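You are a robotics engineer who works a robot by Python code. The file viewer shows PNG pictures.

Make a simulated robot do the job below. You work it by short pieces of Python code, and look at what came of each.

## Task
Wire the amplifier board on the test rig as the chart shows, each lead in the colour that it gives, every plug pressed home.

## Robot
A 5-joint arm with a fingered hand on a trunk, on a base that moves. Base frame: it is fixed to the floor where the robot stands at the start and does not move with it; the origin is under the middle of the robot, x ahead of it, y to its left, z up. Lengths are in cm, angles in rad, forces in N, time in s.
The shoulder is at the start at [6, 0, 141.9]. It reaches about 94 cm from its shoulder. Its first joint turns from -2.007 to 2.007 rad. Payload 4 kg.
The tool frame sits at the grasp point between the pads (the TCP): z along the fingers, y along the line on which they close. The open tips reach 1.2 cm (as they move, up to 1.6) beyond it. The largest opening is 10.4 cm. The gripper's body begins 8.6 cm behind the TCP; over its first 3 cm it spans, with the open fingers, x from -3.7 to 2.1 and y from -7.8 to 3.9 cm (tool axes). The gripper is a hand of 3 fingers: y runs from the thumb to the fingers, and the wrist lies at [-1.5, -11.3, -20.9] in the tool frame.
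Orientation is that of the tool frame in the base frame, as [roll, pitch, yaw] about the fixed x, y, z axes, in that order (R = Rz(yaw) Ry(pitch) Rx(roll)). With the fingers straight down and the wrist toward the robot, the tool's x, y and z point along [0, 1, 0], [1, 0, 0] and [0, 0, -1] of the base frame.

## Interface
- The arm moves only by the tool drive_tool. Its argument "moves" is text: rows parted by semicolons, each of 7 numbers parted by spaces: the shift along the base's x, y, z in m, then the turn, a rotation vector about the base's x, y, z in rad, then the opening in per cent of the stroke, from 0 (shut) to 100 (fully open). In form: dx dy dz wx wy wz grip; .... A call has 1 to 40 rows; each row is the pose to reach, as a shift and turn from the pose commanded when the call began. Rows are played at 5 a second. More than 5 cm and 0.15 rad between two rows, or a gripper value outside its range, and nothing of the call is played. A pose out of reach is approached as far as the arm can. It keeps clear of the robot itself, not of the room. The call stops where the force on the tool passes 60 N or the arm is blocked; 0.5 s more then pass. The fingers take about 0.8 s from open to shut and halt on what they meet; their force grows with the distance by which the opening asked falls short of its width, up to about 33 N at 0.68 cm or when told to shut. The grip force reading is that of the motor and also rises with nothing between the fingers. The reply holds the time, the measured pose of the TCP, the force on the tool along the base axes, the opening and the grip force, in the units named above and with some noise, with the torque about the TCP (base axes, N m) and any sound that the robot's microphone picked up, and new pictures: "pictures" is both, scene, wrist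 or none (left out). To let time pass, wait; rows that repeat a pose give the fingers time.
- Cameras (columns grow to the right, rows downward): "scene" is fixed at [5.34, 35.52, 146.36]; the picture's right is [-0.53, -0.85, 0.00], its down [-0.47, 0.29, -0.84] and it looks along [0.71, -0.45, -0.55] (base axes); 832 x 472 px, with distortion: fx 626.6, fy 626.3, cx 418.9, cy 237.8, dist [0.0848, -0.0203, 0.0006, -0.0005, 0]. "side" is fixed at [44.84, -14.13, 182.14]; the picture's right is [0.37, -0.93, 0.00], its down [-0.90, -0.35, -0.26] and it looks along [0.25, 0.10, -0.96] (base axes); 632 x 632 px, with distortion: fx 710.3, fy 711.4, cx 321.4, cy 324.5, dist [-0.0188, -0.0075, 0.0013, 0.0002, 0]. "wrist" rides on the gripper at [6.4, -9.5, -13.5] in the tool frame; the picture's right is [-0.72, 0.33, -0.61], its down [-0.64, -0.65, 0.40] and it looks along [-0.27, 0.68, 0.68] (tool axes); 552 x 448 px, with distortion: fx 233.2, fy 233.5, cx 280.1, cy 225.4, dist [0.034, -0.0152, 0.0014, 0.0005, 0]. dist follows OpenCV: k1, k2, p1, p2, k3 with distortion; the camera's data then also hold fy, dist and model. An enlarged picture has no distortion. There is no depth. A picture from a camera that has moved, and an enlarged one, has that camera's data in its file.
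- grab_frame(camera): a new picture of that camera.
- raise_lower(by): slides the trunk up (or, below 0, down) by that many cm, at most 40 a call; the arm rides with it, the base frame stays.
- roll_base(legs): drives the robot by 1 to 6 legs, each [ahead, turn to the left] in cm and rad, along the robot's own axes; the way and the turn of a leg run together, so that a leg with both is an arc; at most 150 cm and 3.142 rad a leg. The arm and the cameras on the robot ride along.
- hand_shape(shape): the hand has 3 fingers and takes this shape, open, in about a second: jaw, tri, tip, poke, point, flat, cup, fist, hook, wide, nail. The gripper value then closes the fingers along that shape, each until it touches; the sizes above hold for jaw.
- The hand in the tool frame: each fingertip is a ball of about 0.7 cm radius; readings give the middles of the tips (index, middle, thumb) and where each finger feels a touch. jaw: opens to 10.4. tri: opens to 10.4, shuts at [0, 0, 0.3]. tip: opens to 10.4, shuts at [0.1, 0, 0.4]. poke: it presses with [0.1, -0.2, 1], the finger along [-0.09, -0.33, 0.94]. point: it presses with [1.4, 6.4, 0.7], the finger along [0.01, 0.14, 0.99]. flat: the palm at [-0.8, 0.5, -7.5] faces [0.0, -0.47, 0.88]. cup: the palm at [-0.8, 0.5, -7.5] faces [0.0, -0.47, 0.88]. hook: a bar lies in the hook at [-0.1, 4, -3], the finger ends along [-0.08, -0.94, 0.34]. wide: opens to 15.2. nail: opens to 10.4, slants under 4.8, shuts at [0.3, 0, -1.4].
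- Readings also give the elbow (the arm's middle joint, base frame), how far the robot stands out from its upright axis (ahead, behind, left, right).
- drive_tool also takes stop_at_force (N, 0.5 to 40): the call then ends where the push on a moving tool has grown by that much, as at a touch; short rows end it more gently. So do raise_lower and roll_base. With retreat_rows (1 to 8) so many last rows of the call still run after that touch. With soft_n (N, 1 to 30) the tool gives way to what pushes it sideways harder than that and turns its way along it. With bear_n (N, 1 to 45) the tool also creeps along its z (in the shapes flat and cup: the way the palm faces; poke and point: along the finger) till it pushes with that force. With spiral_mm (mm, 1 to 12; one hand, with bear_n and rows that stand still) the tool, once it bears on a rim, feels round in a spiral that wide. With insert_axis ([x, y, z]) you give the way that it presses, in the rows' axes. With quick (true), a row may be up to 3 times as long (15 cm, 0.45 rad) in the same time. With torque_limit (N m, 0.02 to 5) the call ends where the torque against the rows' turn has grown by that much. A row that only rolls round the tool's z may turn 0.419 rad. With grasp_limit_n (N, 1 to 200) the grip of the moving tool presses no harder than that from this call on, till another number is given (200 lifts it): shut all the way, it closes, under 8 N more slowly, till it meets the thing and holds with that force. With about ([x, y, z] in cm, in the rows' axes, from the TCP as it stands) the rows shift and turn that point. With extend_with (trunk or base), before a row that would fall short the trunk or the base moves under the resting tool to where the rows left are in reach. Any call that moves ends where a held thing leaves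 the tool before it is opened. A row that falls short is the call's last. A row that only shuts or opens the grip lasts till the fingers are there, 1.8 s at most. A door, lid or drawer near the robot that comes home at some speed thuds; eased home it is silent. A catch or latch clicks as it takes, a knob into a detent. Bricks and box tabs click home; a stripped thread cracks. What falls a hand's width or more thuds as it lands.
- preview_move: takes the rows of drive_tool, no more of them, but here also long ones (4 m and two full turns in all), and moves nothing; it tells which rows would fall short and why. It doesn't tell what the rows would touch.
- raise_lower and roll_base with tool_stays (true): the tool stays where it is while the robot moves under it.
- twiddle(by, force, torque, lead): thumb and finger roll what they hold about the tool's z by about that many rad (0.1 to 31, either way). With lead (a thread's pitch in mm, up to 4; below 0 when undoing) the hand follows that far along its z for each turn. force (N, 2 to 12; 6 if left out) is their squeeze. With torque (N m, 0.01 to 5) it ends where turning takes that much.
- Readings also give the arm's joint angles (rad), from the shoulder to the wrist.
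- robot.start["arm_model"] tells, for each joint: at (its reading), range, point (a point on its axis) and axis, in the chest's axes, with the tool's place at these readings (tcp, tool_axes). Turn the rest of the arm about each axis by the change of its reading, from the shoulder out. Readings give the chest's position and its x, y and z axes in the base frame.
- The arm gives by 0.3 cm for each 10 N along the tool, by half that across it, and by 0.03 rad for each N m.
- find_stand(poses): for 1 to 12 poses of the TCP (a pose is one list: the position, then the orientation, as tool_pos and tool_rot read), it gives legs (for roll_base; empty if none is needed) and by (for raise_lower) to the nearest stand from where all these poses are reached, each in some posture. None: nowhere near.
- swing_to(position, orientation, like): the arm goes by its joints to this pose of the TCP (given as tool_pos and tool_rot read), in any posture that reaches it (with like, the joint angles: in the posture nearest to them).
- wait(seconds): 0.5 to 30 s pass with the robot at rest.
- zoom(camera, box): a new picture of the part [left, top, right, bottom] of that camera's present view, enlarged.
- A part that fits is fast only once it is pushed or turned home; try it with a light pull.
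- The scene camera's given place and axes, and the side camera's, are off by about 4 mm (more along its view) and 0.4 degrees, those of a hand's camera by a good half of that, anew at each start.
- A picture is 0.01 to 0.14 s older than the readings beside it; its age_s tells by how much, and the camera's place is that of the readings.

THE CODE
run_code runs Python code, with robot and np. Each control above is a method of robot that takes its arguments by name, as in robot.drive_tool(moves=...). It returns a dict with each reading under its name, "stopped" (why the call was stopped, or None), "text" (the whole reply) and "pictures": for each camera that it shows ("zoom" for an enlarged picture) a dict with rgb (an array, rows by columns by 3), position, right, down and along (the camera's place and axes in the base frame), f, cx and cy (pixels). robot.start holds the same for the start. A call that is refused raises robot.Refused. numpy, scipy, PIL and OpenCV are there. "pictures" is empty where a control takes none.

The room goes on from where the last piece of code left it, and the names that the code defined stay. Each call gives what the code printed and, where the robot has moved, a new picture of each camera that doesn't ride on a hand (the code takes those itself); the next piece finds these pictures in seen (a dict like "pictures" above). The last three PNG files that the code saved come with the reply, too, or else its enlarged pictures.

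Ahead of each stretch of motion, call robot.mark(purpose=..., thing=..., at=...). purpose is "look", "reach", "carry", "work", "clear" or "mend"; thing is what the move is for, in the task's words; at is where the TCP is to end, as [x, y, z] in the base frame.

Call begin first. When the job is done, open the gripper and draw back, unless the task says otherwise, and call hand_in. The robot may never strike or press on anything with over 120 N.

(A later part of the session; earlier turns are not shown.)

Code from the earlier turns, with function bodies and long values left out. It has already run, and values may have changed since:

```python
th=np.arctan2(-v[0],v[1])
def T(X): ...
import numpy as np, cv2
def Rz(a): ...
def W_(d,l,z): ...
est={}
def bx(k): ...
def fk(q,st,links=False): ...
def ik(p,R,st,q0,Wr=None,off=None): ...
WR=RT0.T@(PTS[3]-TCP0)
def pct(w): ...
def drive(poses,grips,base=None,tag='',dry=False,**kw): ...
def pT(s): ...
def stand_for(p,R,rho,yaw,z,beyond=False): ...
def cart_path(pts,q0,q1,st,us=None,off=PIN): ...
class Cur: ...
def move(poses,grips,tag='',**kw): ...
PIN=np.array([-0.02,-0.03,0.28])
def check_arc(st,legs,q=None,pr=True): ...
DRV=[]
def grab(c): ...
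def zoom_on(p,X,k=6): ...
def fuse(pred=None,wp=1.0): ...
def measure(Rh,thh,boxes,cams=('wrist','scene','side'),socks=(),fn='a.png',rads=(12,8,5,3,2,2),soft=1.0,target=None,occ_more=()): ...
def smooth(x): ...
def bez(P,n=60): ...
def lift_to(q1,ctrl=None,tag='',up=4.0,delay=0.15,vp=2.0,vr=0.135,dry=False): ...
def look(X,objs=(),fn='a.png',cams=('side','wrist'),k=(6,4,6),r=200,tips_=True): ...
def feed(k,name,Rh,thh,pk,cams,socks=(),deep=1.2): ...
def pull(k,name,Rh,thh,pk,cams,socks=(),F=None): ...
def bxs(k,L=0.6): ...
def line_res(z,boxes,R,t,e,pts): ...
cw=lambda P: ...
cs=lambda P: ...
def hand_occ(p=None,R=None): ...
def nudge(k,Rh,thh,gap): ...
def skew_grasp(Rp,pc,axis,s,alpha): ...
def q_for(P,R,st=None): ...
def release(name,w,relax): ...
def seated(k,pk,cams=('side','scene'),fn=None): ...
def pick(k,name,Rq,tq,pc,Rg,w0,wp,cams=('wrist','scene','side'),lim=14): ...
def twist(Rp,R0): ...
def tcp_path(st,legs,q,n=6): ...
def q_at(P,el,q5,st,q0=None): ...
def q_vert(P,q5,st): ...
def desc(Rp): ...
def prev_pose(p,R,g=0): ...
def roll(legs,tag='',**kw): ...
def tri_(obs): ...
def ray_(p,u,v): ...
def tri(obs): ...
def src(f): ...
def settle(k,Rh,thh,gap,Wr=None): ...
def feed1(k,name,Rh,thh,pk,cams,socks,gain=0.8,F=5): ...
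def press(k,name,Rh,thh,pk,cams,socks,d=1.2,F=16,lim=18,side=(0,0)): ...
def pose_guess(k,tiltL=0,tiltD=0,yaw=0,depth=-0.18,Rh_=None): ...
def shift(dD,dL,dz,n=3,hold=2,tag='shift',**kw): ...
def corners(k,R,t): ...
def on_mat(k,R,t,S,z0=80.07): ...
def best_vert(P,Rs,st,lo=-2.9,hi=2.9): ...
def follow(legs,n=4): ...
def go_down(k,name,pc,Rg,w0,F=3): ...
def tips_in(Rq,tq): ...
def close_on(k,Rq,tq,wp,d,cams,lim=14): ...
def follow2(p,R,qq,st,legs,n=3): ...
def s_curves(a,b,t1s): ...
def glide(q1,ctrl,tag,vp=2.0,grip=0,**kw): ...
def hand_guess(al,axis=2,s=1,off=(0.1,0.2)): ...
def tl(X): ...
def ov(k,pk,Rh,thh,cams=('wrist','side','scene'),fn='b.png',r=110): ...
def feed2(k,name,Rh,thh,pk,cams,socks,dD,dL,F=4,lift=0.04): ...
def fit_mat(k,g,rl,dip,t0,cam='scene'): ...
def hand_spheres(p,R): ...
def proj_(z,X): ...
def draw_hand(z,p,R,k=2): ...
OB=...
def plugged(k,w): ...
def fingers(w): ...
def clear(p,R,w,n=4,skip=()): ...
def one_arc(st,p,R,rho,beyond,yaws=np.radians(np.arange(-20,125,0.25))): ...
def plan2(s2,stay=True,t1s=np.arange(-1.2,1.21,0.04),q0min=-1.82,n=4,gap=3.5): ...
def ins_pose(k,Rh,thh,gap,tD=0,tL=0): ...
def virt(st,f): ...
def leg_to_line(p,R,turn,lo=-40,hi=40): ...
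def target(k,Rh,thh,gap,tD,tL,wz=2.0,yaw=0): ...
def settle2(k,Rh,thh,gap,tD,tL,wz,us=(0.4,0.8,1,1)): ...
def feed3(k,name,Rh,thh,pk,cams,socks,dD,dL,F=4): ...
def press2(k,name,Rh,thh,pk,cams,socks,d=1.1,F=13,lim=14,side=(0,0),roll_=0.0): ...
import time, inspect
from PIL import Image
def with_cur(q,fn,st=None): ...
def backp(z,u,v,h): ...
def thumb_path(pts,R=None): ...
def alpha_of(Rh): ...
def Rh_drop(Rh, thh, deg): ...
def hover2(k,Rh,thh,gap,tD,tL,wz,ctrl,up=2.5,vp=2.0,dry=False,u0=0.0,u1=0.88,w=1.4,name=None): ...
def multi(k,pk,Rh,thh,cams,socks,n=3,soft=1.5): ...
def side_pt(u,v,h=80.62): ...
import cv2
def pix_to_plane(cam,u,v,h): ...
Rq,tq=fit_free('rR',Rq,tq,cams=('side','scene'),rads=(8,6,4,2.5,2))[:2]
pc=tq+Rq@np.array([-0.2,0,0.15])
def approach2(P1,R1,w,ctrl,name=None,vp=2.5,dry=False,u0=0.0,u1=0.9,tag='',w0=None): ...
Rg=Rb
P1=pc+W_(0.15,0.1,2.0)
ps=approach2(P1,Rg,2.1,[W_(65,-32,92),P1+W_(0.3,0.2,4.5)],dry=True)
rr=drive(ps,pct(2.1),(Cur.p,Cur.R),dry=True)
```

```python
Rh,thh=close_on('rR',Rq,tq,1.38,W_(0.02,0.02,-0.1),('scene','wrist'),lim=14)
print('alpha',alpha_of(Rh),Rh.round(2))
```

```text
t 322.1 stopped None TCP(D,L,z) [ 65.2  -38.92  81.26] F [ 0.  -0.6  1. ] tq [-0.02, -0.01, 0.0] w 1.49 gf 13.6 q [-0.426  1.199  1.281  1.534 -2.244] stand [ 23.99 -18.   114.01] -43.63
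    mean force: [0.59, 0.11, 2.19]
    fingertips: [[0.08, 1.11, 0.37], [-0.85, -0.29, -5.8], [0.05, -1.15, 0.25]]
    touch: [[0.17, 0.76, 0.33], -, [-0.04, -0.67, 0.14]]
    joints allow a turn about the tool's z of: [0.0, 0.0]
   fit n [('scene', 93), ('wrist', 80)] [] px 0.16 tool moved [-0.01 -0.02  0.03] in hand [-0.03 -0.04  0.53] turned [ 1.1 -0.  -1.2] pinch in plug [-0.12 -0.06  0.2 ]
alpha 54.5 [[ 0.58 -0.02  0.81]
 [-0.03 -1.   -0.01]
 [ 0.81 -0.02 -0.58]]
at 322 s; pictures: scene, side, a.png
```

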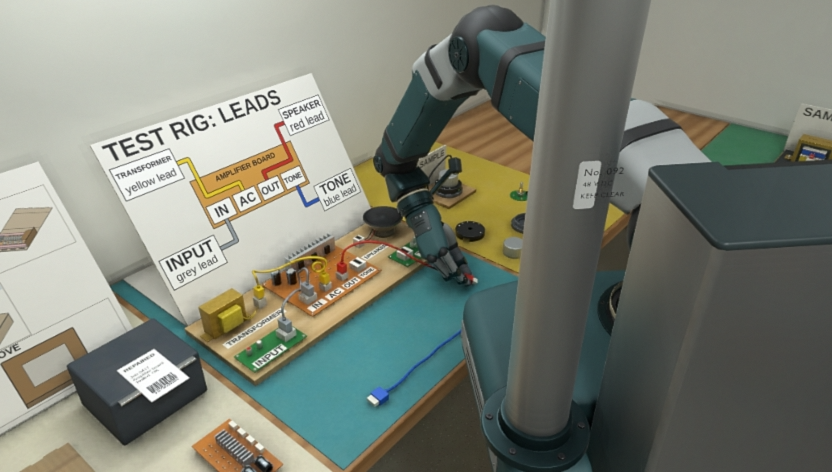

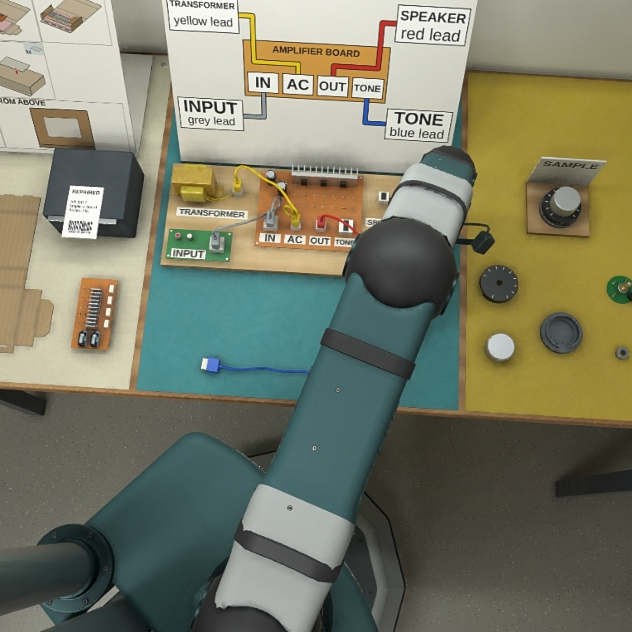

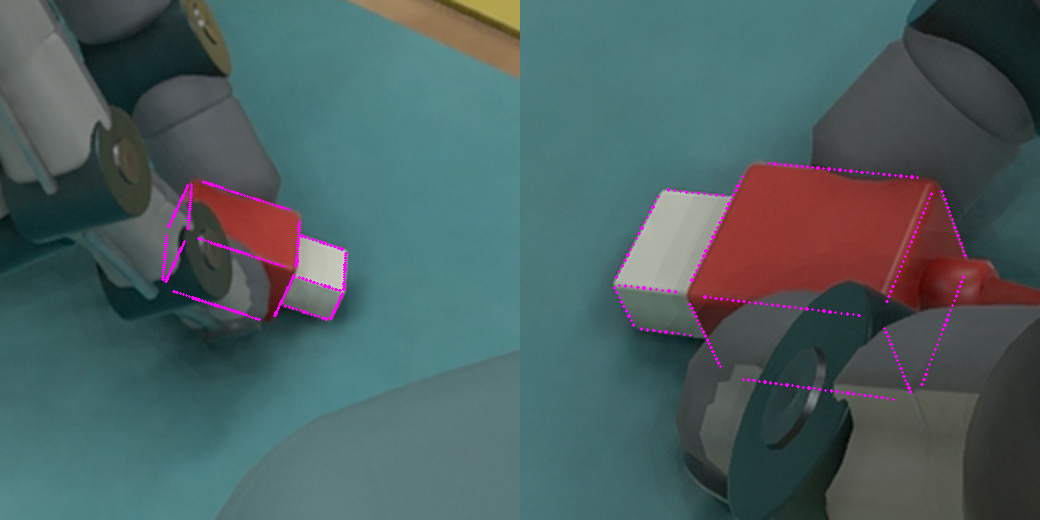

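```python
class Rod:
    def __init__(s,N=22,Lc=23.8,Lg=3.5,gj=1.0):
        s.N=N; s.l=Lc/N; s.w=1/Lg**3; s.gj=gj; s.Lc=Lc; s.Th=0.0; s.boxes=None
    def full(s,X):   # X (...,N-1,3)
        sh=X.shape[:-2]
        A=np.broadcast_to(np.array([s.a-s.ta*s.l*0.5,s.a]),sh+(2,3)); B=np.broadcast_to(np.array([s.b,s.b+s.tb*s.l*0.5]),sh+(2,3))
        return np.concatenate([A,X,B],-2)
    def twist(s,X):
        Y=s.full(X); e=np.diff(Y,axis=-2); t=e/np.linalg.norm(e,axis=-1,keepdims=True)
        u=np.broadcast_to(s.ua,t.shape[:-2]+(3,)).copy()
        for i in range(1,t.shape[-2]):
            a,b=t[...,i-1,:],t[...,i,:]
            u=u-((u*b).sum(-1)/(1+(a*b).sum(-1)))[...,None]*(a+b)
        ang=np.arctan2((np.cross(u,s.ub)*s.tb).sum(-1),(u*s.ub).sum(-1))
        return s.Th+(ang-s.Th+np.pi)%(2*np.pi)-np.pi
    def grad(s,X,X0,mu):
        Y=s.full(X); e=np.diff(Y,axis=-2); n=np.linalg.norm(e,axis=-1,keepdims=True); t=e/n
        ge=np.zeros_like(e)
        ge[...,1:-1,:]+=60*(n[...,1:-1,:]-s.l)*t[...,1:-1,:]
        a,b=t[...,:-1,:],t[...,1:,:]; c=(a*b).sum(-1,keepdims=True)
        k=np.ones((s.N+1,1))/s.l; k[0]*=2; k[-1]*=2
        dc=-k*4/(1+c)**2
        ge[...,:-1,:]+=dc*(b-c*a)/n[...,:-1,:]; ge[...,1:,:]+=dc*(a-c*b)/n[...,1:,:]
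        Th=s.twist(X); m=(s.gj/s.Lc*Th)[...,None,None]
        kb=2*np.cross(a,b)/(1+c)
        ge[...,:-1,:]+=m*kb/(2*n[...,:-1,:]); ge[...,1:,:]+=m*kb/(2*n[...,1:,:])
        g=(ge[...,:-1,:]-ge[...,1:,:])[...,1:-1,:].copy()
        g[...,2]+=s.w*s.l
        for B in s.boxes:
            lo,hi=B[0::2],B[1::2]; cc=(lo+hi)/2; h=(hi-lo)/2
            q=np.abs(X-cc)-h; out=np.maximum(q,0); d=np.linalg.norm(out,axis=-1,keepdims=True)
            ins=q.max(-1,keepdims=True); dist=np.where(ins<0,ins,d)
            if dist.min()>0.2: continue
            nn=np.where(ins<0,(q==ins)*1.0,out/(d+1e-9))*np.sign(X-cc)
            g-=5*np.maximum(0.2-dist,0)*nn
        for c_,r_ in s.balls:
            v=X-c_; d=np.linalg.norm(v,axis=-1,keepdims=True); g-=3*np.maximum(r_+0.2-d,0)*v/d
        v=X[...,:,None,:]-X[...,None,:,:]; d=np.linalg.norm(v,axis=-1)+1e-9
        I=np.arange(s.N-1); far=np.abs(I[:,None]-I[None])>2
        g-=(3*(np.maximum(0.8-d,0)*far/d)[...,None]*v).sum(-2)
        return g+mu*(X-X0)
    def ends(s,Ra,ta,Rb,tb):   # table-frame plug poses; cable runs from a's tail to b's tail
        s.a=ta-Ra[:,0]*1.3; s.ta=-Ra[:,0]; s.ua=Ra[:,2]; s.b=tb-Rb[:,0]*1.3; s.tb=Rb[:,0]; s.ub=Rb[:,2]
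    def relax(s,its=4,mu=0.01):
        X0=s.X.copy(); n=X0.size; E=np.eye(n).reshape(n,-1,3)*1e-5
        for it in range(its):
            G=s.grad(np.concatenate([s.X[None],s.X[None]+E]),X0,mu); g=G[0].ravel()
            H=(G[1:].reshape(n,n)-g)/1e-5; H=(H+H.T)/2
            w,V=np.linalg.eigh(H); d=-V@((V.T@g)/np.maximum(np.abs(w),mu))
            m=np.abs(d).max(); s.X=s.X+d.reshape(-1,3)*min(1,0.25/m); s.Th=float(s.twist(s.X))
            if m<0.01: break
RT=Rz(-th)
def tpose(R,t): return RT@R, T(t)
def sock_plug(k): return RT@np.array([W_(0,0,-1),W_(-1,0,0),W_(0,1,0)]).T, T(est[k][:3])+[0,0,0.89]
Ra,ta=sock_plug('OUT'); print(np.linalg.det(Ra))
def mkrod(Lg,gj,Rb,tb,k='OUT'):
    rod=Rod(Lg=Lg,gj=gj); Ra,ta=sock_plug(k); rod.ends(Ra,ta,Rb,tb); rod.balls=[]
    rod.boxes=[np.array(v,float) for kk,v in OB.items() if kk not in('r'+k,)]
    pts=np.array(bez([rod.a,rod.a+[0,0,7],rod.b-rod.tb*9,rod.b],200)); sl=np.r_[0,np.cumsum(np.linalg.norm(np.diff(pts,axis=0),axis=1))]
    rod.X=np.array([[np.interp(u,sl,pts[:,j]) for j in range(3)] for u in np.linspace(0,sl[-1],rod.N+1)[1:-1]]); rod.Th=float(rod.twist(rod.X))
    for i in range(12): rod.relax(6,0.003)
    return rod
t0_=time.time()
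Rb_,tb_=tpose(Cur.R@Rh,Cur.p+Cur.R@thh)
rods={Lg:mkrod(Lg,1.0,Rb_,tb_) for Lg in (2.5,3.5,5)}
print(time.time()-t0_,[ (k,round(np.degrees(r_.Th)),r_.X[:,2].max().round(1)) for k,r_ in rods.items()])
def proj(z,X):
    v=X-np.array(z['position']); d=v@np.array(z['along'])
    return np.stack([z['cx']+z['f']*(v@np.array(z['right']))/d, z['cy']+z['f']*(v@np.array(z['down']))/d],-1)
z=zoom_on(grab('scene'),W_(75,-31,84),3.5)
im=np.ascontiguousarray(z['rgb']).copy()
for (k,r_),col in zip(rods.items(),[(255,255,0),(0,255,0),(0,255,255)]):
    for u in proj(z,np.array([W_(*x) for x in r_.X])): cv2.circle(im,(int(u[0]),int(u[1])),2,col,-1)
Image.fromarray(im).resize((1248,708)).save('a.png')
```

```text
1.0000000000000002
1.796701431274414 [(2.5, 23, np.float64(86.1)), (3.5, 11, np.float64(86.7)), (5, -12, np.float64(87.2))]
at 322 s; pictures: a.png
```

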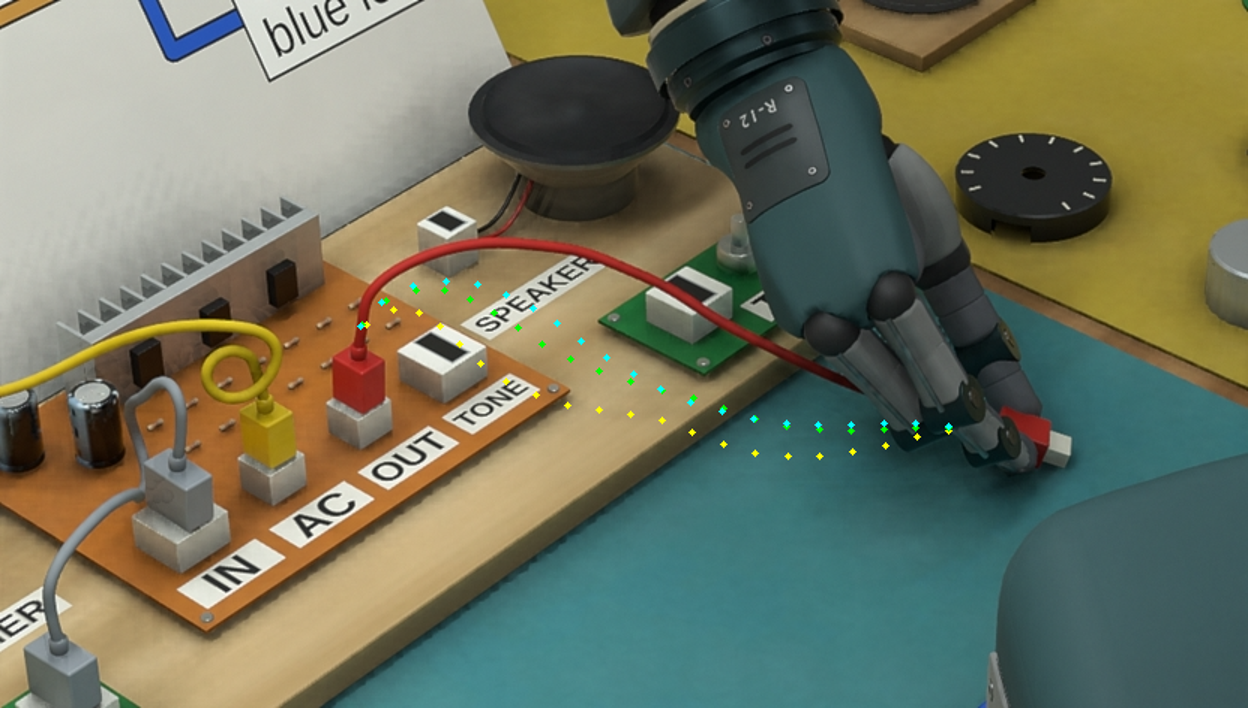

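```python
def mkrod(Lg,gj,Rb,tb,k='OUT',Lc=23.8):
    rod=Rod(Lg=Lg,gj=gj,Lc=Lc); Ra,ta=sock_plug(k); rod.ends(Ra,ta,Rb,tb); rod.balls=[]
    rod.boxes=[np.array(v,float) for kk,v in OB.items() if kk not in('r'+k,)]
    pts=np.array(bez([rod.a,rod.a+[0,0,7],rod.b-rod.tb*9,rod.b],200)); sl=np.r_[0,np.cumsum(np.linalg.norm(np.diff(pts,axis=0),axis=1))]
    rod.X=np.array([[np.interp(u,sl,pts[:,j]) for j in range(3)] for u in np.linspace(0,sl[-1],rod.N+1)[1:-1]]); rod.Th=float(rod.twist(rod.X))
    for i in range(20): rod.relax(6,0.002)
    return rod
im=np.ascontiguousarray(z['rgb']).copy()
sd=grab('side')
for (Lg,Lc),col in zip([(7,23.8),(12,23.8),(7,24.6),(12,24.6)],[(255,255,0),(0,255,0),(0,255,255),(255,0,255)]):
    r_=mkrod(Lg,1.0,Rb_,tb_,Lc=Lc)
    Xw=np.array([W_(*x) for x in r_.X])
    print(Lg,Lc,round(np.degrees(r_.Th)),r_.X[:,2].max().round(1),proj(sd,Xw)[1::4].round(0).tolist())
    for u in proj(z,Xw): cv2.circle(im,(int(u[0]),int(u[1])),2,col,-1)
Image.fromarray(im).resize((1248,708)).save('a.png')
```

```text
7 23.8 -29 88.4 [[328.0, 218.0], [349.0, 231.0], [369.0, 254.0], [384.0, 279.0], [397.0, 304.0]]
12 23.8 -35 88.5 [[328.0, 218.0], [348.0, 232.0], [367.0, 256.0], [383.0, 280.0], [397.0, 304.0]]
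7 24.6 -21 88.9 [[328.0, 217.0], [351.0, 227.0], [372.0, 250.0], [386.0, 275.0], [398.0, 302.0]]
12 24.6 -32 89.1 [[328.0, 217.0], [348.0, 229.0], [369.0, 253.0], [385.0, 278.0], [398.0, 303.0]]
at 322 s; pictures: a.png
```

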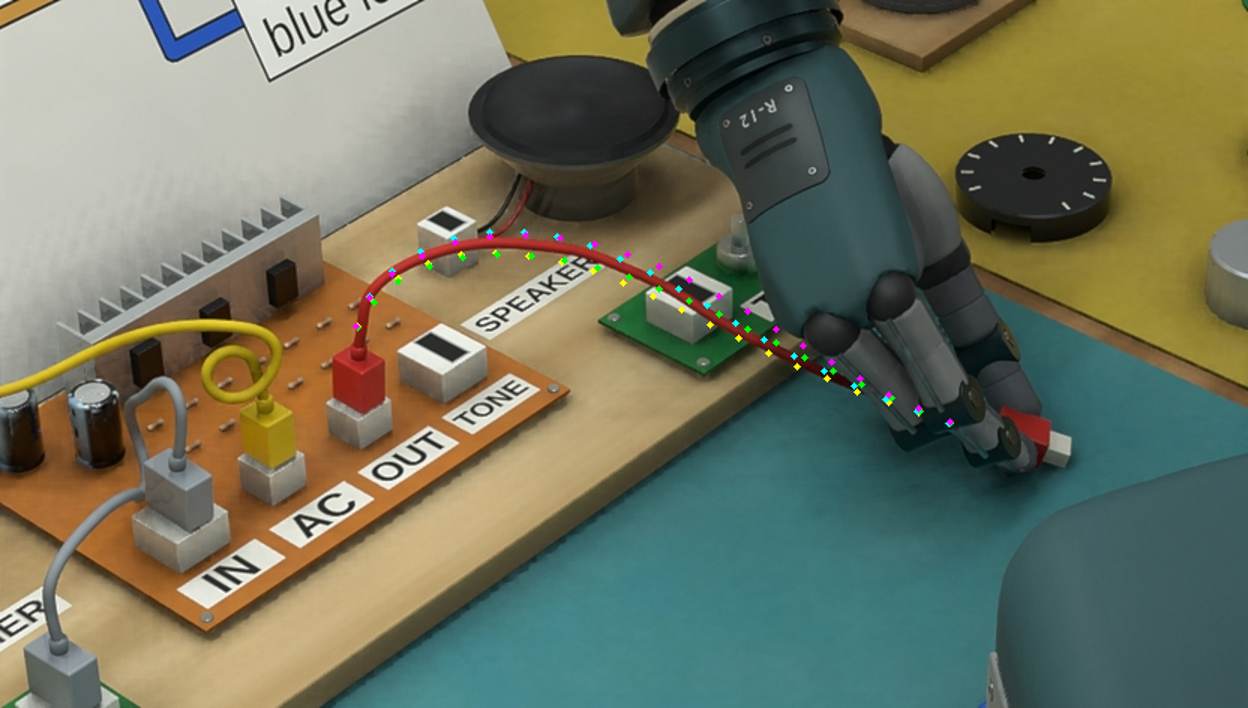

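```python
import matplotlib
HAVE_MPL=True
try:
    matplotlib.use('Agg'); import matplotlib.pyplot as plt
except Exception as e: HAVE_MPL=False
print(HAVE_MPL)
```

```text
Traceback (most recent call last):
  File "code201", line 1, in <module>
    import matplotlib
ModuleNotFoundError: No module named 'matplotlib'
at 322 s; pictures: none, as the robot has not moved
```

```python
Rh2,th2=Rh_drop(Rh,thh,2.0)
pI,RI=ins_pose('SP',Rh2,th2,0.2,3,-4)
print(T(pI),'wrist',T(pI+RI@WR),clear(pI,RI,1.4,5,skip=('sSP',)))
for rho in (58,60,62,64):
    e,s2,yaw,leg=one_arc(Cur.st,pI,RI,rho,False)
    q=q_for(pI,RI,s2)
    print(rho,round(e,3),pT(s2),round(np.degrees(yaw),1),np.round(leg,3),q.round(2))
    check_arc(Cur.st,[leg])
print([(T(c).round(1),r_) for c,r_ in hand_occ(Cur.p,Cur.R)][:30])
```

```text
[ 85.843 -33.771  85.179] wrist [ 72.924 -23.021 102.101] sink 2.2@z-2 rig 2.8@z0 speaker 2.9@z0 amp 3.6@z0 mat 4.1@z0
   out of reach by 11.117276051019441
58 0.722 [  31.02   12.29  113.99 -159.71] 124.8 [-37.187  -2.025] [-1.95  1.13  1.54 -0.68  1.17]
   end [  30.31   12.44  113.99 -159.71] clearance leg, mast-table, mast-table2 [13.9  2.6 56.6] 
   out of reach by 4.951370169241121
60 0.002 [  29.18   13.92  113.99 -154.71] 119.8 [-38.089  -1.938] [-1.95  1.17  1.39 -0.5   1.15]
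   end [  29.17   13.92  113.99 -154.71] clearance leg, mast-table, mast-table2 [13.9  3.4 56.6] 
62 0.006 [  27.14   15.78  113.99 -146.96] 112.0 [-39.064  -1.803] [-1.95  1.19  1.1  -0.08 -0.74]
   end [  27.15   15.78  113.99 -146.96] clearance leg, mast-table, mast-table2 [14.4  5.4 56.5] 
64 0.0 [  25.05   17.53  113.99 -139.71] 104.8 [-40.148  -1.676] [-1.83  1.26  0.96 -0.01 -0.78]
   end [  25.05   17.53  113.99 -139.71] clearance leg, mast-table, mast-table2 [14.9  7.7 56.5] 
[(array([ 64.4, -38.2,  81. ]), 0.72), (array([ 65.6, -40.1,  81.1]), 0.84), (array([ 66.2, -40. ,  81.7]), 0.8), (array([ 66.7, -39.9,  82.4]), 0.95), (array([ 67.3, -39.8,  83.2]), 0.9), (array([ 68. , -39.7,  84. ]), 1.0), (array([ 68.8, -39.6,  84.9]), 1.2), (array([ 64.3, -37.4,  81.6]), 0.72), (array([ 64.2, -36.7,  82.3]), 0.85), (array([ 64.4, -36. ,  83.3]), 0.8), (array([ 64.8, -35.3,  84.3]), 0.9), (array([ 68.9, -37. ,  85.4]), 0.8), (array([ 68.4, -37.3,  84.7]), 0.8), (array([ 68. , -37.6,  84. ]), 0.8), (array([ 67.6, -37.9,  83.3]), 1.0), (array([ 65.6, -35.8,  82.5]), 1.0), (array([ 67. , -37.2,  83. ]), 0.8), (array([ 66.3, -36.5,  82.8]), 0.8)]
at 322 s; pictures: none, as the robot has not moved
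```

```python
sS=stand_for(pI,RI,61,np.radians(85),Cur.st[2]); print(pT(sS),q_for(pI,RI,sS).round(2))
def dense_path(qa,qb,st,ctrl,up0=0,up1=0,u0=0,u1=1,Pb=None):
    pa,Ra_=fk(qa,st); pb,Rb__=fk(qb,st); A=pa+Ra_@PIN; B=pb+Rb__@PIN
    pts=[A]+([A+[0,0,up0]] if up0 else [])+list(ctrl)+([B+[0,0,up1]] if up1 else [])+[B]
    return cart_path(bez(pts),qa.copy(),qb,st,smooth((np.linspace(0,1,60)-u0)/(u1-u0)))[0]
def sim(rod,dense,Rh,thh,k='OUT',hand=True,mu=0.01):
    Ra,ta=sock_plug(k)
    for p,R in dense:
        Rb,tb=tpose(R@Rh,p+R@thh); ob=rod.b.copy(); rod.ends(Ra,ta,Rb,tb)
        rod.X=rod.X+np.linspace(0,1,rod.N+1)[1:-1,None]**2*(rod.b-ob)
        rod.balls=[(T(c),r_*0.9) for c,r_ in hand_occ(p,R)] if hand else []
        rod.relax(4,mu)
    for i in range(10): rod.relax(4,0.003)
    return rod
def draw_rods(items,fn='a.png',sc=22):
    ims=[]
    for title,Xs in items:
        im=np.full((int(26*sc)+int(16*sc),int(30*sc),3),255,np.uint8)
        top=lambda x:(int((-14-x[1])*sc),int((93-x[0])*sc)); fr=lambda x:(int((-14-x[1])*sc),int(26*sc+(96-x[2])*sc))
        for kk,B in OB.items():
            if kk=='mat': continue
            cv2.rectangle(im,top((B[0],B[2],0)),top((B[1],B[3],0)),(0,0,220) if kk=='sTONEa' else (170,170,170),1)
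            cv2.rectangle(im,fr((0,B[2],B[5])),fr((0,B[3],80)),(0,0,220) if kk=='sTONEa' else (170,170,170),1)
        for X,col in Xs:
            for f in (top,fr): cv2.polylines(im,[np.array([f(x) for x in X])],False,col,2,cv2.LINE_AA)
        cv2.putText(im,title,(5,20),0,0.6,(0,0,0),1); ims.append(im)
    Image.fromarray(np.concatenate(ims,1)).save(fn)
def rodpts(r_): return np.vstack([r_.a,r_.X,r_.b])
qv,c=q_vert(W_(68,-27,91),-1.2,Cur.st); pv,Rv=fk(qv,Cur.st)
qv2=ik(pv,Rv,sS,qv+np.array([-0.5,0.5,-1,0.5,-0.7]))[0]; print(qv.round(2),qv2.round(2))
qI=q_for(pI,RI,sS)
d1=dense_path(Cur.q,qv,Cur.st,[],up0=5,u0=0.1)
d2=dense_path(qv2,qI,sS,[W_(76,-33,93)],up1=6,u1=0.88)
items=[];t0_=time.time()
for gj in (1,4,20):
    r_=mkrod(6.5,gj,Rb_,tb_,Lc=24.3)
    sim(r_,d1,Rh,thh); A=rodpts(r_); sim(r_,d2[:35],Rh,thh); B=rodpts(r_); sim(r_,d2[35:],Rh,thh); C=rodpts(r_)
    sim(r_,[(pI-np.array([0,0,0.9]),RI)],Rh,thh,hand=False)
    items.append(('gj %g twist %d'%(gj,np.degrees(r_.Th)),[(A,(0,200,0)),(B,(230,180,0)),(C,(255,120,255)),(rodpts(r_),(220,0,0))]))
draw_rods(items); print(time.time()-t0_)
```

```text
[  25.93   17.13  113.99 -119.96] [-1.49  1.16  1.17 -0.12 -0.78]
[-0.72  0.5   2.04  0.6  -1.2 ] [-1.45  0.9   1.29  0.96 -1.8 ]
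22.962146520614624
at 322 s; pictures: a.png
```

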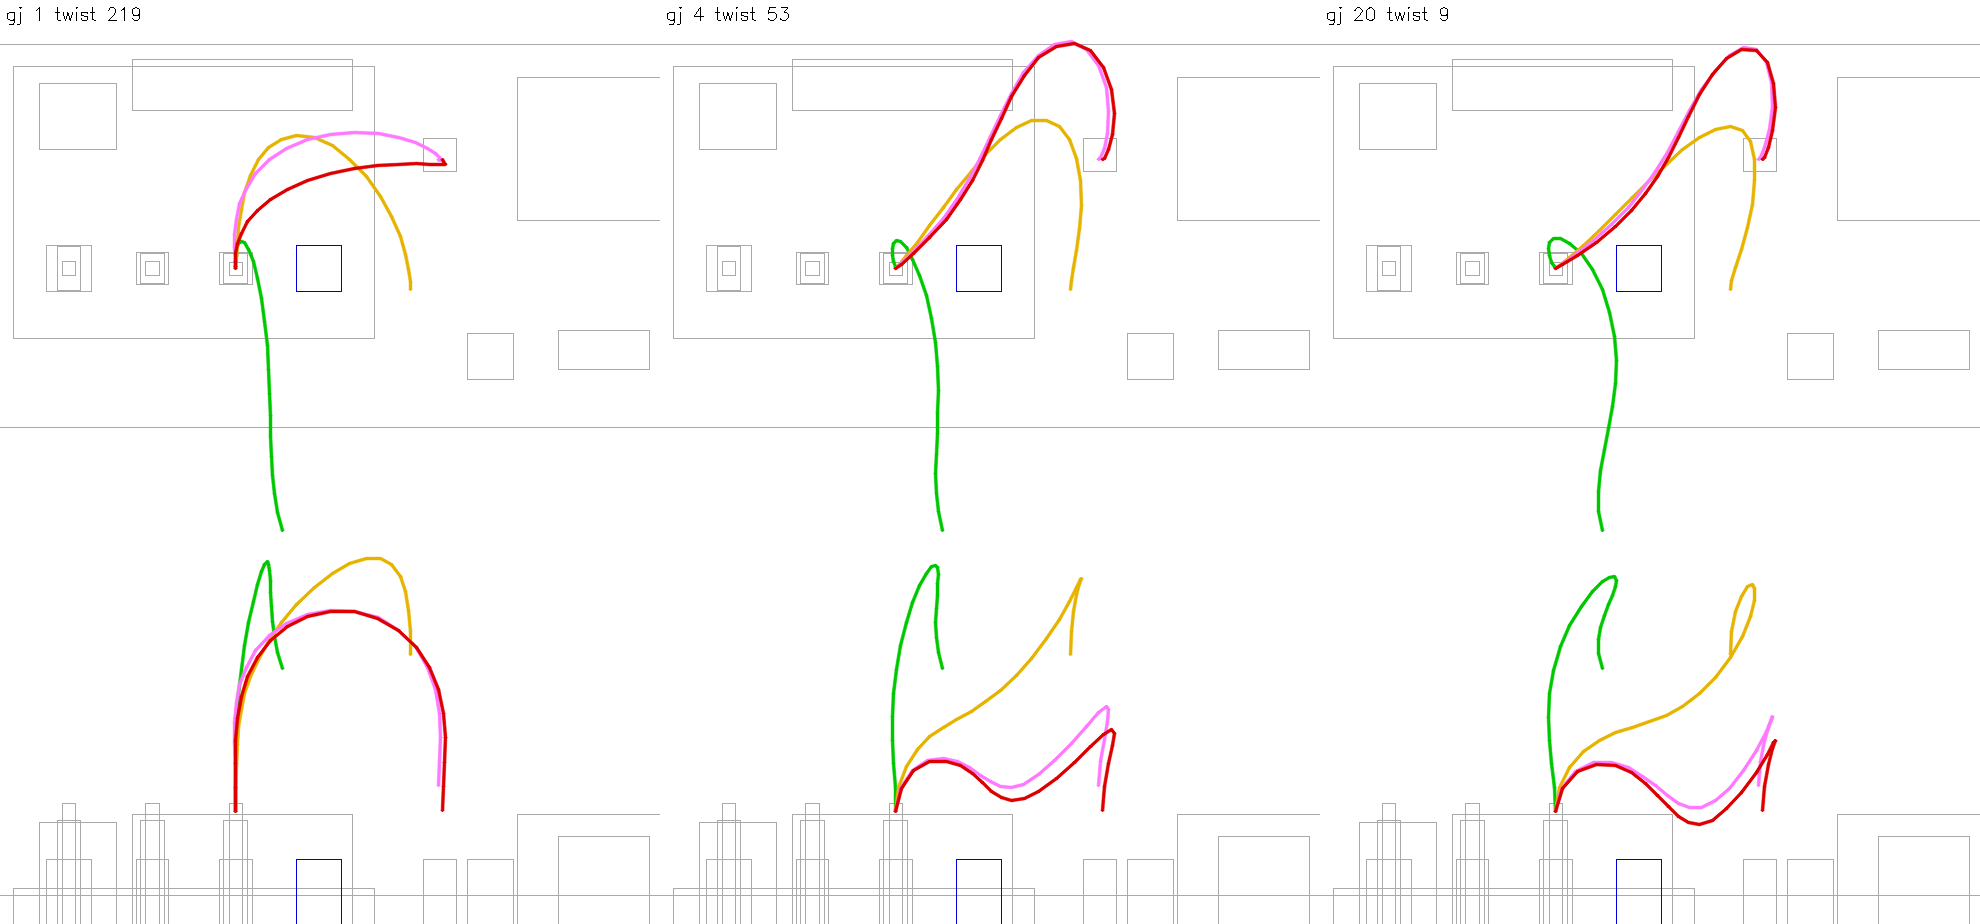

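```python
res=with_cur(qv,lambda: plan2(sS,True,n=3,q0min=-1.7))
for x in res: print('  ',x)
assert res
ps=lift_to(qv,up=5.0,delay=0.1,vp=2.0,dry=True)
for p,R in ps[::3]: print(T(p).round(1),clear(p,R,1.4,2))
robot.mark(purpose='carry',thing='red lead',at=ps[-1][0].round(1).tolist())
r=lift_to(qv,up=5.0,delay=0.1,vp=2.0,tag='lift rR')
fuse()
Rh,thh=measure(Rh,thh,bx('rR'),('wrist','scene'),soft=2)
print('alpha',alpha_of(Rh))
```

```text
(np.float64(69.9), [[-0.138, -0.4], [-36.442, -0.931]], [14.2, 7.8, 54.2], [-1.45, 0.9, 1.29, 0.96, -1.8])
   (np.float64(70.0), [[-1.289, -0.44], [-35.393, -0.891]], [14.2, 7.8, 54.3], [-1.45, 0.9, 1.29, 0.96, -1.8])
   (np.float64(70.1), [[-2.443, -0.48], [-34.34, -0.851]], [14.2, 7.8, 54.4], [-1.45, 0.9, 1.29, 0.96, -1.8])
   15 rows; camera lowest 96.1 wrist farthest D 82.9
[[65.0, -39.0, 81.0], [65.0, -38.0, 84.0], [66.0, -35.0, 87.0], [67.0, -32.0, 89.0], [68.0, -28.0, 91.0]]
[ 65.2 -39.   81.4] mat 0.5@z0 pots 4.0@z-12
[ 65.5 -37.8  84.4] mat 3.4@z0 pots 6.6@z-6
[ 66.2 -34.6  87.2] mat 5.8@z0 rig 8.1@z-3
[ 66.9 -31.8  88.9] mat 7.2@z0 rig 8.3@z-3
[ 67.8 -28.   90.7] mat 9.0@z0 rig 9.4@z0
   15 rows; camera lowest 96.1 wrist farthest D 82.9
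t 325.5 stopped None TCP(D,L,z) [ 68.   -26.73  91.19] F [-0.6 -0.4 -0.3] tq [0.02, -0.02, -0.01] w 1.49 gf 13.7 q [-0.716  0.499  2.047  0.595 -1.199] stand [ 24.   -18.   113.97] -43.68
    fingertips: [[0.08, 1.11, 0.37], [-0.85, -0.29, -5.8], [0.05, -1.15, 0.25]]
    touch: [[0.1, 0.69, 0.24], -, [0.03, -0.7, 0.22]]
    joints allow a turn about the tool's z of: [0.0, 0.0]
    off aim [-0.05  0.09 -0.07] [0.01 0.04 0.01]
   fit n [('wrist', 75), ('scene', 119)] [] px 0.26 tool moved [-0.09 -0.08  0.  ] in hand [-0.05 -0.04  0.56] turned [-0.8 -2.2  0.1] pinch in plug [-0.14 -0.06  0.23]
alpha 56.7
at 325 s; pictures: scene, side, a.png
```

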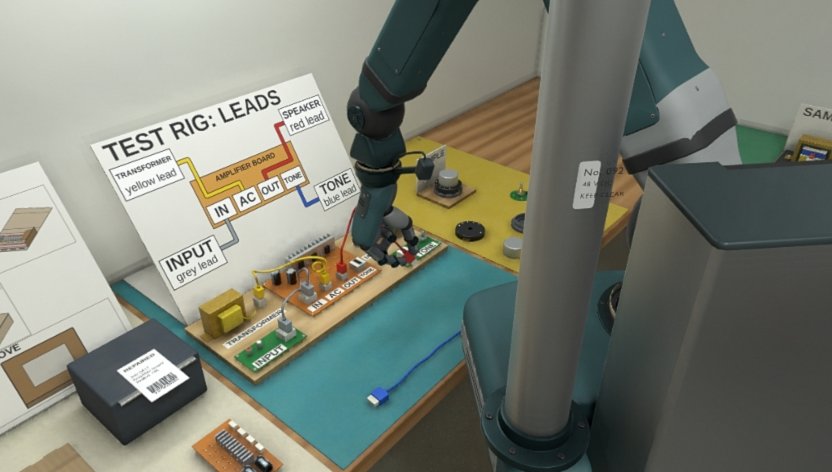

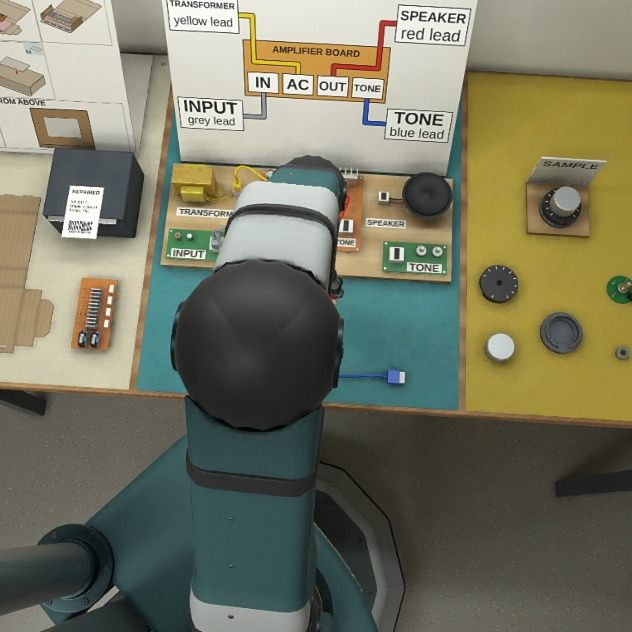

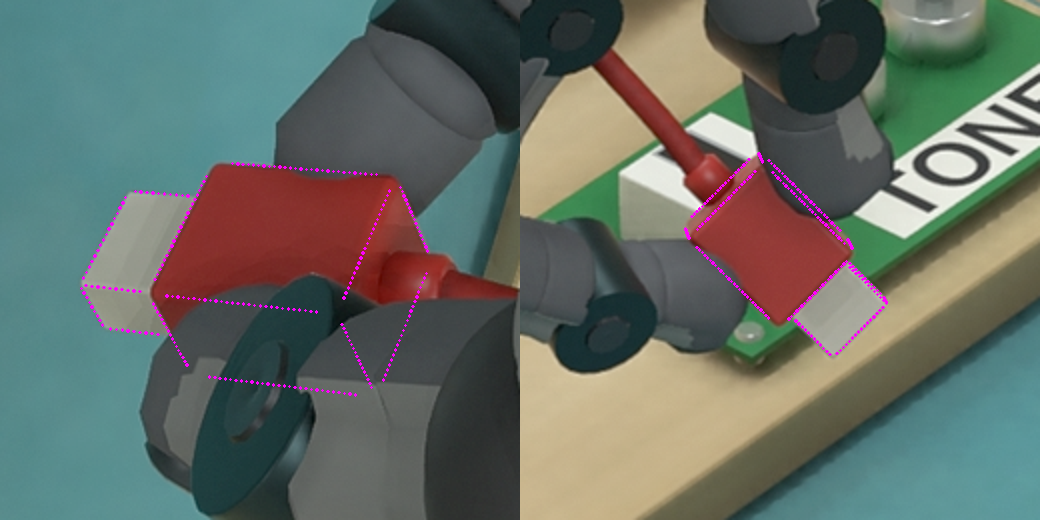

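```python
Rh2,th2=Rh_drop(Rh,thh,2.0)
pI,RI=ins_pose('SP',Rh2,th2,0.2,3,-4)
for rho in (62,63,64,65):
    e,s2,yaw,leg=one_arc(Cur.st,pI,RI,rho,False)
    q=q_for(pI,RI,s2)
    print(rho,round(e,3),pT(s2),round(np.degrees(yaw),1),np.round(leg,3),q.round(2),follow2(Cur.p,Cur.R,Cur.q,Cur.st,[leg],4)[-1].round(2))
    check_arc(Cur.st,[leg])
print([(pT(d[2])-pT(d[3])).round(1).tolist() if not isinstance(pT(d[2]),str) else '' for d in DRV],[np.round(d[1],1).tolist() for d in DRV])
```

```text
62 0.026 [  26.79   14.34  113.9  -146.51] 112.5 [-37.368  -1.795] [-1.95  1.18  1.11 -0.04 -0.54] [-1.93  0.91  1.27  0.96 -1.78  0.  ]
   end [  26.76   14.35  113.9  -146.51] clearance leg, mast-table, mast-table2 [15.7  5.8 56.4] 
63 0.013 [  25.73   15.22  113.9  -142.76] 108.8 [-37.901  -1.73 ] [-1.9   1.21  1.05 -0.01 -0.75] [-1.87  0.94  1.21  0.99 -1.78  0.  ]
   end [  25.75   15.22  113.9  -142.76] clearance leg, mast-table, mast-table2 [15.9  7.  56.4] 
64 0.018 [  24.66   16.09  113.9  -139.01] 105.0 [-38.458  -1.665] [-1.83  1.24  0.97  0.03 -0.75] [-1.8   0.97  1.15  1.02 -1.78  0.  ]
   end [  24.68   16.09  113.9  -139.01] clearance leg, mast-table, mast-table2 [16.2  8.1 56.4] 
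65 0.012 [  23.56   16.93  113.9  -135.26] 101.2 [-39.038  -1.599] [-1.77  1.28  0.89  0.07 -0.75] [-1.74  1.    1.09  1.05 -1.78  0.  ]
   end [  23.55   16.93  113.9  -135.26] clearance leg, mast-table, mast-table2 [16.4  9.2 56.4] 
[[0.7, 0.0, 0.0, 0.7], [0.6, -1.4, 0.0, -1.5], [1.5, 0.9, -0.1, 2.6], [-0.5, 1.3, 0.0, 0.5], [0.3, 0.9, 0.0, 0.6], [0.1, 0.4, -0.1, 0.7], [-0.2, 0.3, 0.1, 0.3], [-0.3, -0.3, -0.0, 0.4], [-0.0, -0.1, 0.1, -0.0], [7.7, -58.7, 0.1, 68.4], [-0.3, 1.4, -0.0, -0.6], [-0.3, 0.7, -0.0, 0.5], [0.1, 0.7, -0.1, 0.2]] [[[86.3, 1.6]], [[-42.9, -1.2], [-26.1, 0.0]], [[67.9, 1.1]], [[-85.9, -1.0]], [[41.5, 0.9]], [[5.5, -0.7], [34.4, 0.9]], [[-24.8, -0.5]], [[-60.7, -0.1]], [[-15.4, 0.0]], [[43.8, -0.5], [63.7, 1.2]], [[62.9, 1.2]], [[-91.9, -1.6]], [[49.3, 1.6]]]
at 325 s; pictures: none, as the robot has not moved
```

```python
e,s2,yaw,leg=one_arc(Cur.st,pI,RI,65,False)
robot.mark(purpose='carry',thing='red lead',at=Cur.p.round(1).tolist())
r=roll([leg],'to SP',tool_stays=True)
Rh,thh=measure(Rh,thh,bx('rR'),('wrist','side'),soft=2)
print('alpha',alpha_of(Rh))
for wz in (2,1):
    print(wz,target('SP',Rh,thh,0.2,3,-4,wz)[2:])
ps=hover2('SP',Rh,thh,0.8,3,-4,1.0,[W_(76,-33,93)],up=5,dry=True)
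```

```text
t 339.0 stopped None TCP(D,L,z) [ 67.37 -27.42  91.13] F [ 0.4  0.1 -0.6] tq [0.03, 0.0, -0.02] w 1.48 gf 13.9 q [-1.738  1.004  1.087  1.051 -1.768] stand [ 24.22  17.41 113.98] -136.73
    fingertips: [[0.08, 1.11, 0.37], [-0.85, -0.29, -5.8], [0.05, -1.15, 0.25]]
    touch: [[0.05, 0.68, 0.36], -, [0.01, -0.64, 0.18]]
    cut short: leg 1
    wanted [  23.55   16.93  113.9  -135.26] got [  24.12   17.35  113.96 -136.67]
   fit n [('wrist', 78), ('side', 64)] [] px 0.16 tool moved [-0.16  0.04 -0.05] in hand [-0.05 -0.01  0.57] turned [ 0.5  0.4 -0. ] pinch in plug [-0.15 -0.03  0.24]
alpha 56.3
2 (array([-1.785,  1.297,  0.864,  0.093, -0.754]), array([ 1.5, -2.9, -0.5]))
1 (array([-1.784,  1.297,  0.864,  0.092, -0.736]), array([ 2.1, -3.4, -1.2]))
18 turn [ 2.1 -3.4 -1.2] [-1.78  1.28  0.87  0.1  -0.74]
[ 67.4 -27.5  91.1] tip [ 66.1 -28.3  89.6] nose [-0.72 -0.22 -0.65] mat 9.4@z0 rig 9.9@z0
[ 68.2 -28.   91.3] tip [ 66.9 -28.7  89.8] nose [-0.72 -0.22 -0.66] mat 9.6@z0 rig 9.7@z0
[ 69.6 -28.8  91.5] tip [ 68.3 -29.4  90. ] nose [-0.71 -0.21 -0.67] rig 9.3@z0 rOUT 9.7@z-3
[ 71.3 -29.6  91.7] tip [ 70.1 -30.2  90.1] nose [-0.68 -0.17 -0.71] rOUT 8.7@z-3 rig 8.9@z0
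[ 72.7 -30.2  91.8] tip [ 71.6 -30.8  90.1] nose [-0.64 -0.14 -0.76] rOUT 8.1@z-3 pOUT 8.5@z-3
[ 74.  -30.7  91.8] tip [ 73.  -31.3  90.1] nose [-0.58 -0.11 -0.8 ] rOUT 7.6@z-3 pOUT 8.0@z-3
[ 75.2 -31.2  91.8] tip [ 74.3 -31.7  90. ] nose [-0.52 -0.08 -0.85] rOUT 7.3@z-3 pOUT 7.8@z-3
[ 76.4 -31.6  91.7] tip [ 75.6 -32.   89.8] nose [-0.45 -0.05 -0.89] rOUT 7.4@z-3 sTONEa 7.9@z0
[ 77.6 -32.   91.6] tip [ 76.9 -32.4  89.6] nose [-0.36 -0.03 -0.93] rOUT 7.6@z-3 sTONEa 7.7@z0
[ 78.9 -32.3  91.4] tip [ 78.4 -32.7  89.3] nose [-0.27 -0.01 -0.96] sTONEa 7.6@z0 speaker 7.7@z0
[ 80.2 -32.7  91. ] tip [ 79.9 -33.   89. ] nose [-0.17  0.01 -0.99] speaker 6.9@z0 sTONEa 7.6@z0
[ 81.8 -33.   90.5] tip [ 81.7 -33.4  88.4] nose [-0.06  0.02 -1.  ] speaker 6.1@z0 sSP 6.9@z0
[ 83.4 -33.4  89.6] tip [ 83.5 -33.7  87.5] nose [ 0.03  0.03 -1.  ] speaker 5.2@z0 sSP 5.8@z0
[ 84.8 -33.6  88.4] tip [ 84.9 -33.9  86.4] nose [ 0.06  0.03 -1.  ] speaker 4.3@z0 sSP 4.6@z0
[ 85.5 -33.7  87.3] tip [ 85.6 -34.   85.2] nose [ 0.06  0.04 -1.  ] sSP 3.5@z0 speaker 3.6@z0
[ 85.8 -33.7  86.5] tip [ 85.9 -34.   84.4] nose [ 0.06  0.04 -1.  ] sSP 2.6@z0 sink 3.0@z-2
[ 85.8 -33.7  86. ] tip [ 86.  -34.   83.9] nose [ 0.06  0.04 -1.  ] sSP 2.1@z0 sink 2.7@z-2
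[ 85.8 -33.7  85.8] tip [ 86.  -34.   83.7] nose [ 0.06  0.04 -1.  ] sSP 1.9@z0 sink 2.6@z-2
at 339 s; pictures: scene, side, a.png
```

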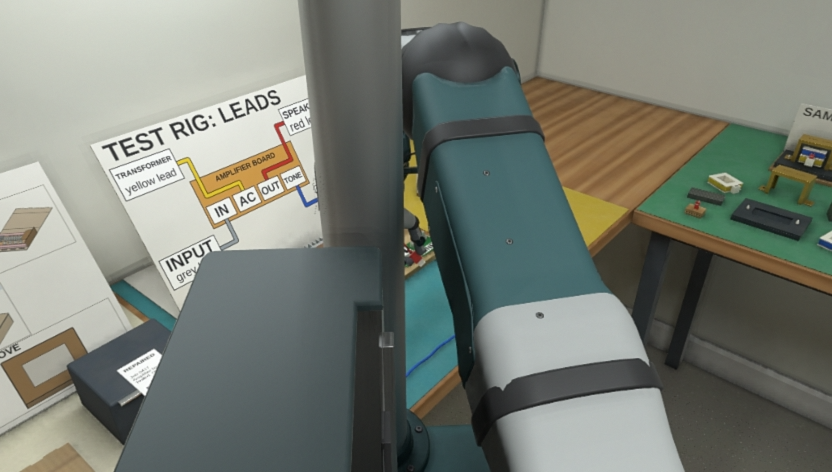

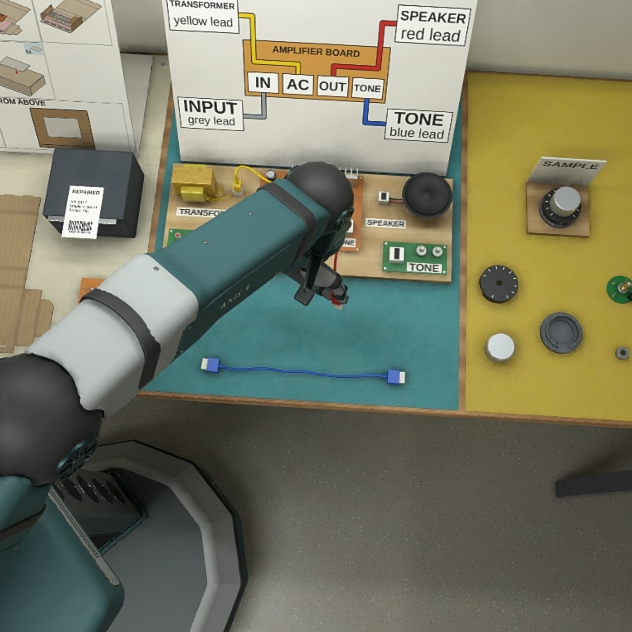

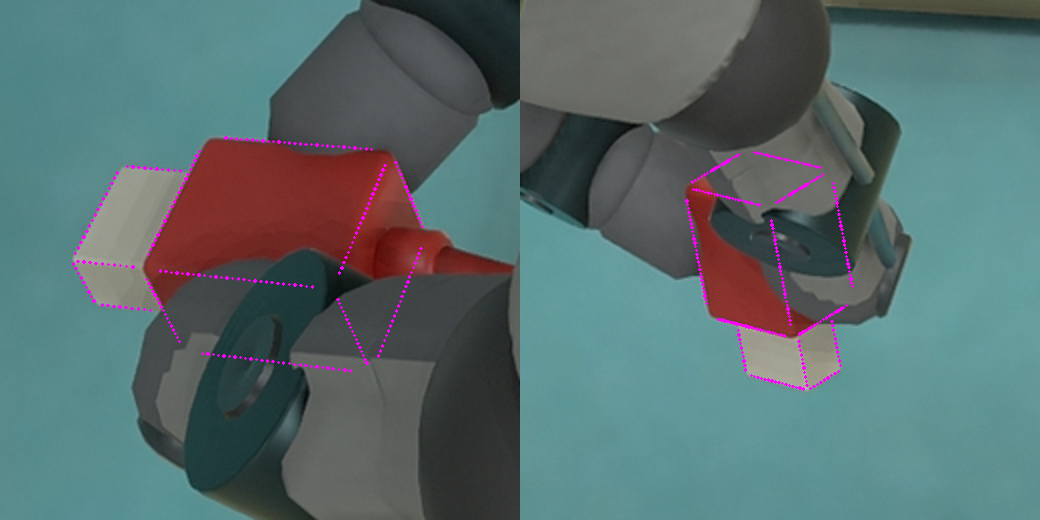

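```python
r=hover2('SP',Rh,thh,0.7,3,-4,1.0,[W_(76,-33,93)],up=5,name='red lead')
fuse()
Rh,thh=measure(Rh,thh,bx('rR'),('wrist','side'),socks=('SP','TONEa'),soft=2,target='SP',fn=None)
Rh,thh=multi('SP','rR',Rh,thh,('wrist','side'),('SP','TONEa'),2)
for wz in (2,1):
    print(wz,target('SP',Rh,thh,0.2,3,-4,wz)[2:])
ov('SP','rR',Rh,thh,cams=('wrist','side'))
```

```text
t 343.0 stopped None TCP(D,L,z) [ 86.03 -33.66  85.61] F [ 0.   1.4 -1.1] tq [-0.01, 0.0, -0.01] w 1.23 gf 14.2 q [-1.784  1.283  0.876  0.093 -0.733] stand [ 24.17  17.41 113.78] -136.68
    fingertips: [[0.13, 1.11, 0.48], [-0.92, -0.31, -5.88], [0.05, -1.15, 0.25]]
    touch: [[0.07, 0.7, 0.29], -, [-0.01, -0.67, 0.18]]
    joints allow a turn about the tool's z of: [0.0, 0.0]
    off aim [ 0.11 -0.03 -0.04] [ 0.12 -0.06 -0.07]
   fit n [('wrist', 77), ('side', 62)] ['SP', 'TONEa'] px 0.23 tool moved [-0.15  0.14  0.07] in hand [-0.07  0.03  0.65] turned [ 1.8  0.2 -2.6] pinch in plug [-0.15  0.    0.29]
   tip minus socket (D,L,z) [-0.05  0.05  0.66] turn off (about D,L,z) deg [ 2.5 -0.6 -0.1]
tip minus socket (D,L,z) [-0.05  0.05  0.66] turn off (about D,L,z) deg [ 2.5 -0.6 -0.3] alpha 56.2
tip minus socket (D,L,z) [-0.05  0.05  0.66] turn off (about D,L,z) deg [ 2.4 -0.6 -0.3] alpha 56.3
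2 (array([-1.783,  1.279,  0.921,  0.011, -0.722]), array([ 1.4, -2.9, -0.6]))
1 (array([-1.782,  1.279,  0.921,  0.01 , -0.702]), array([ 2.1, -3.4, -1.3]))
at 343 s; pictures: scene, side, b.png
```

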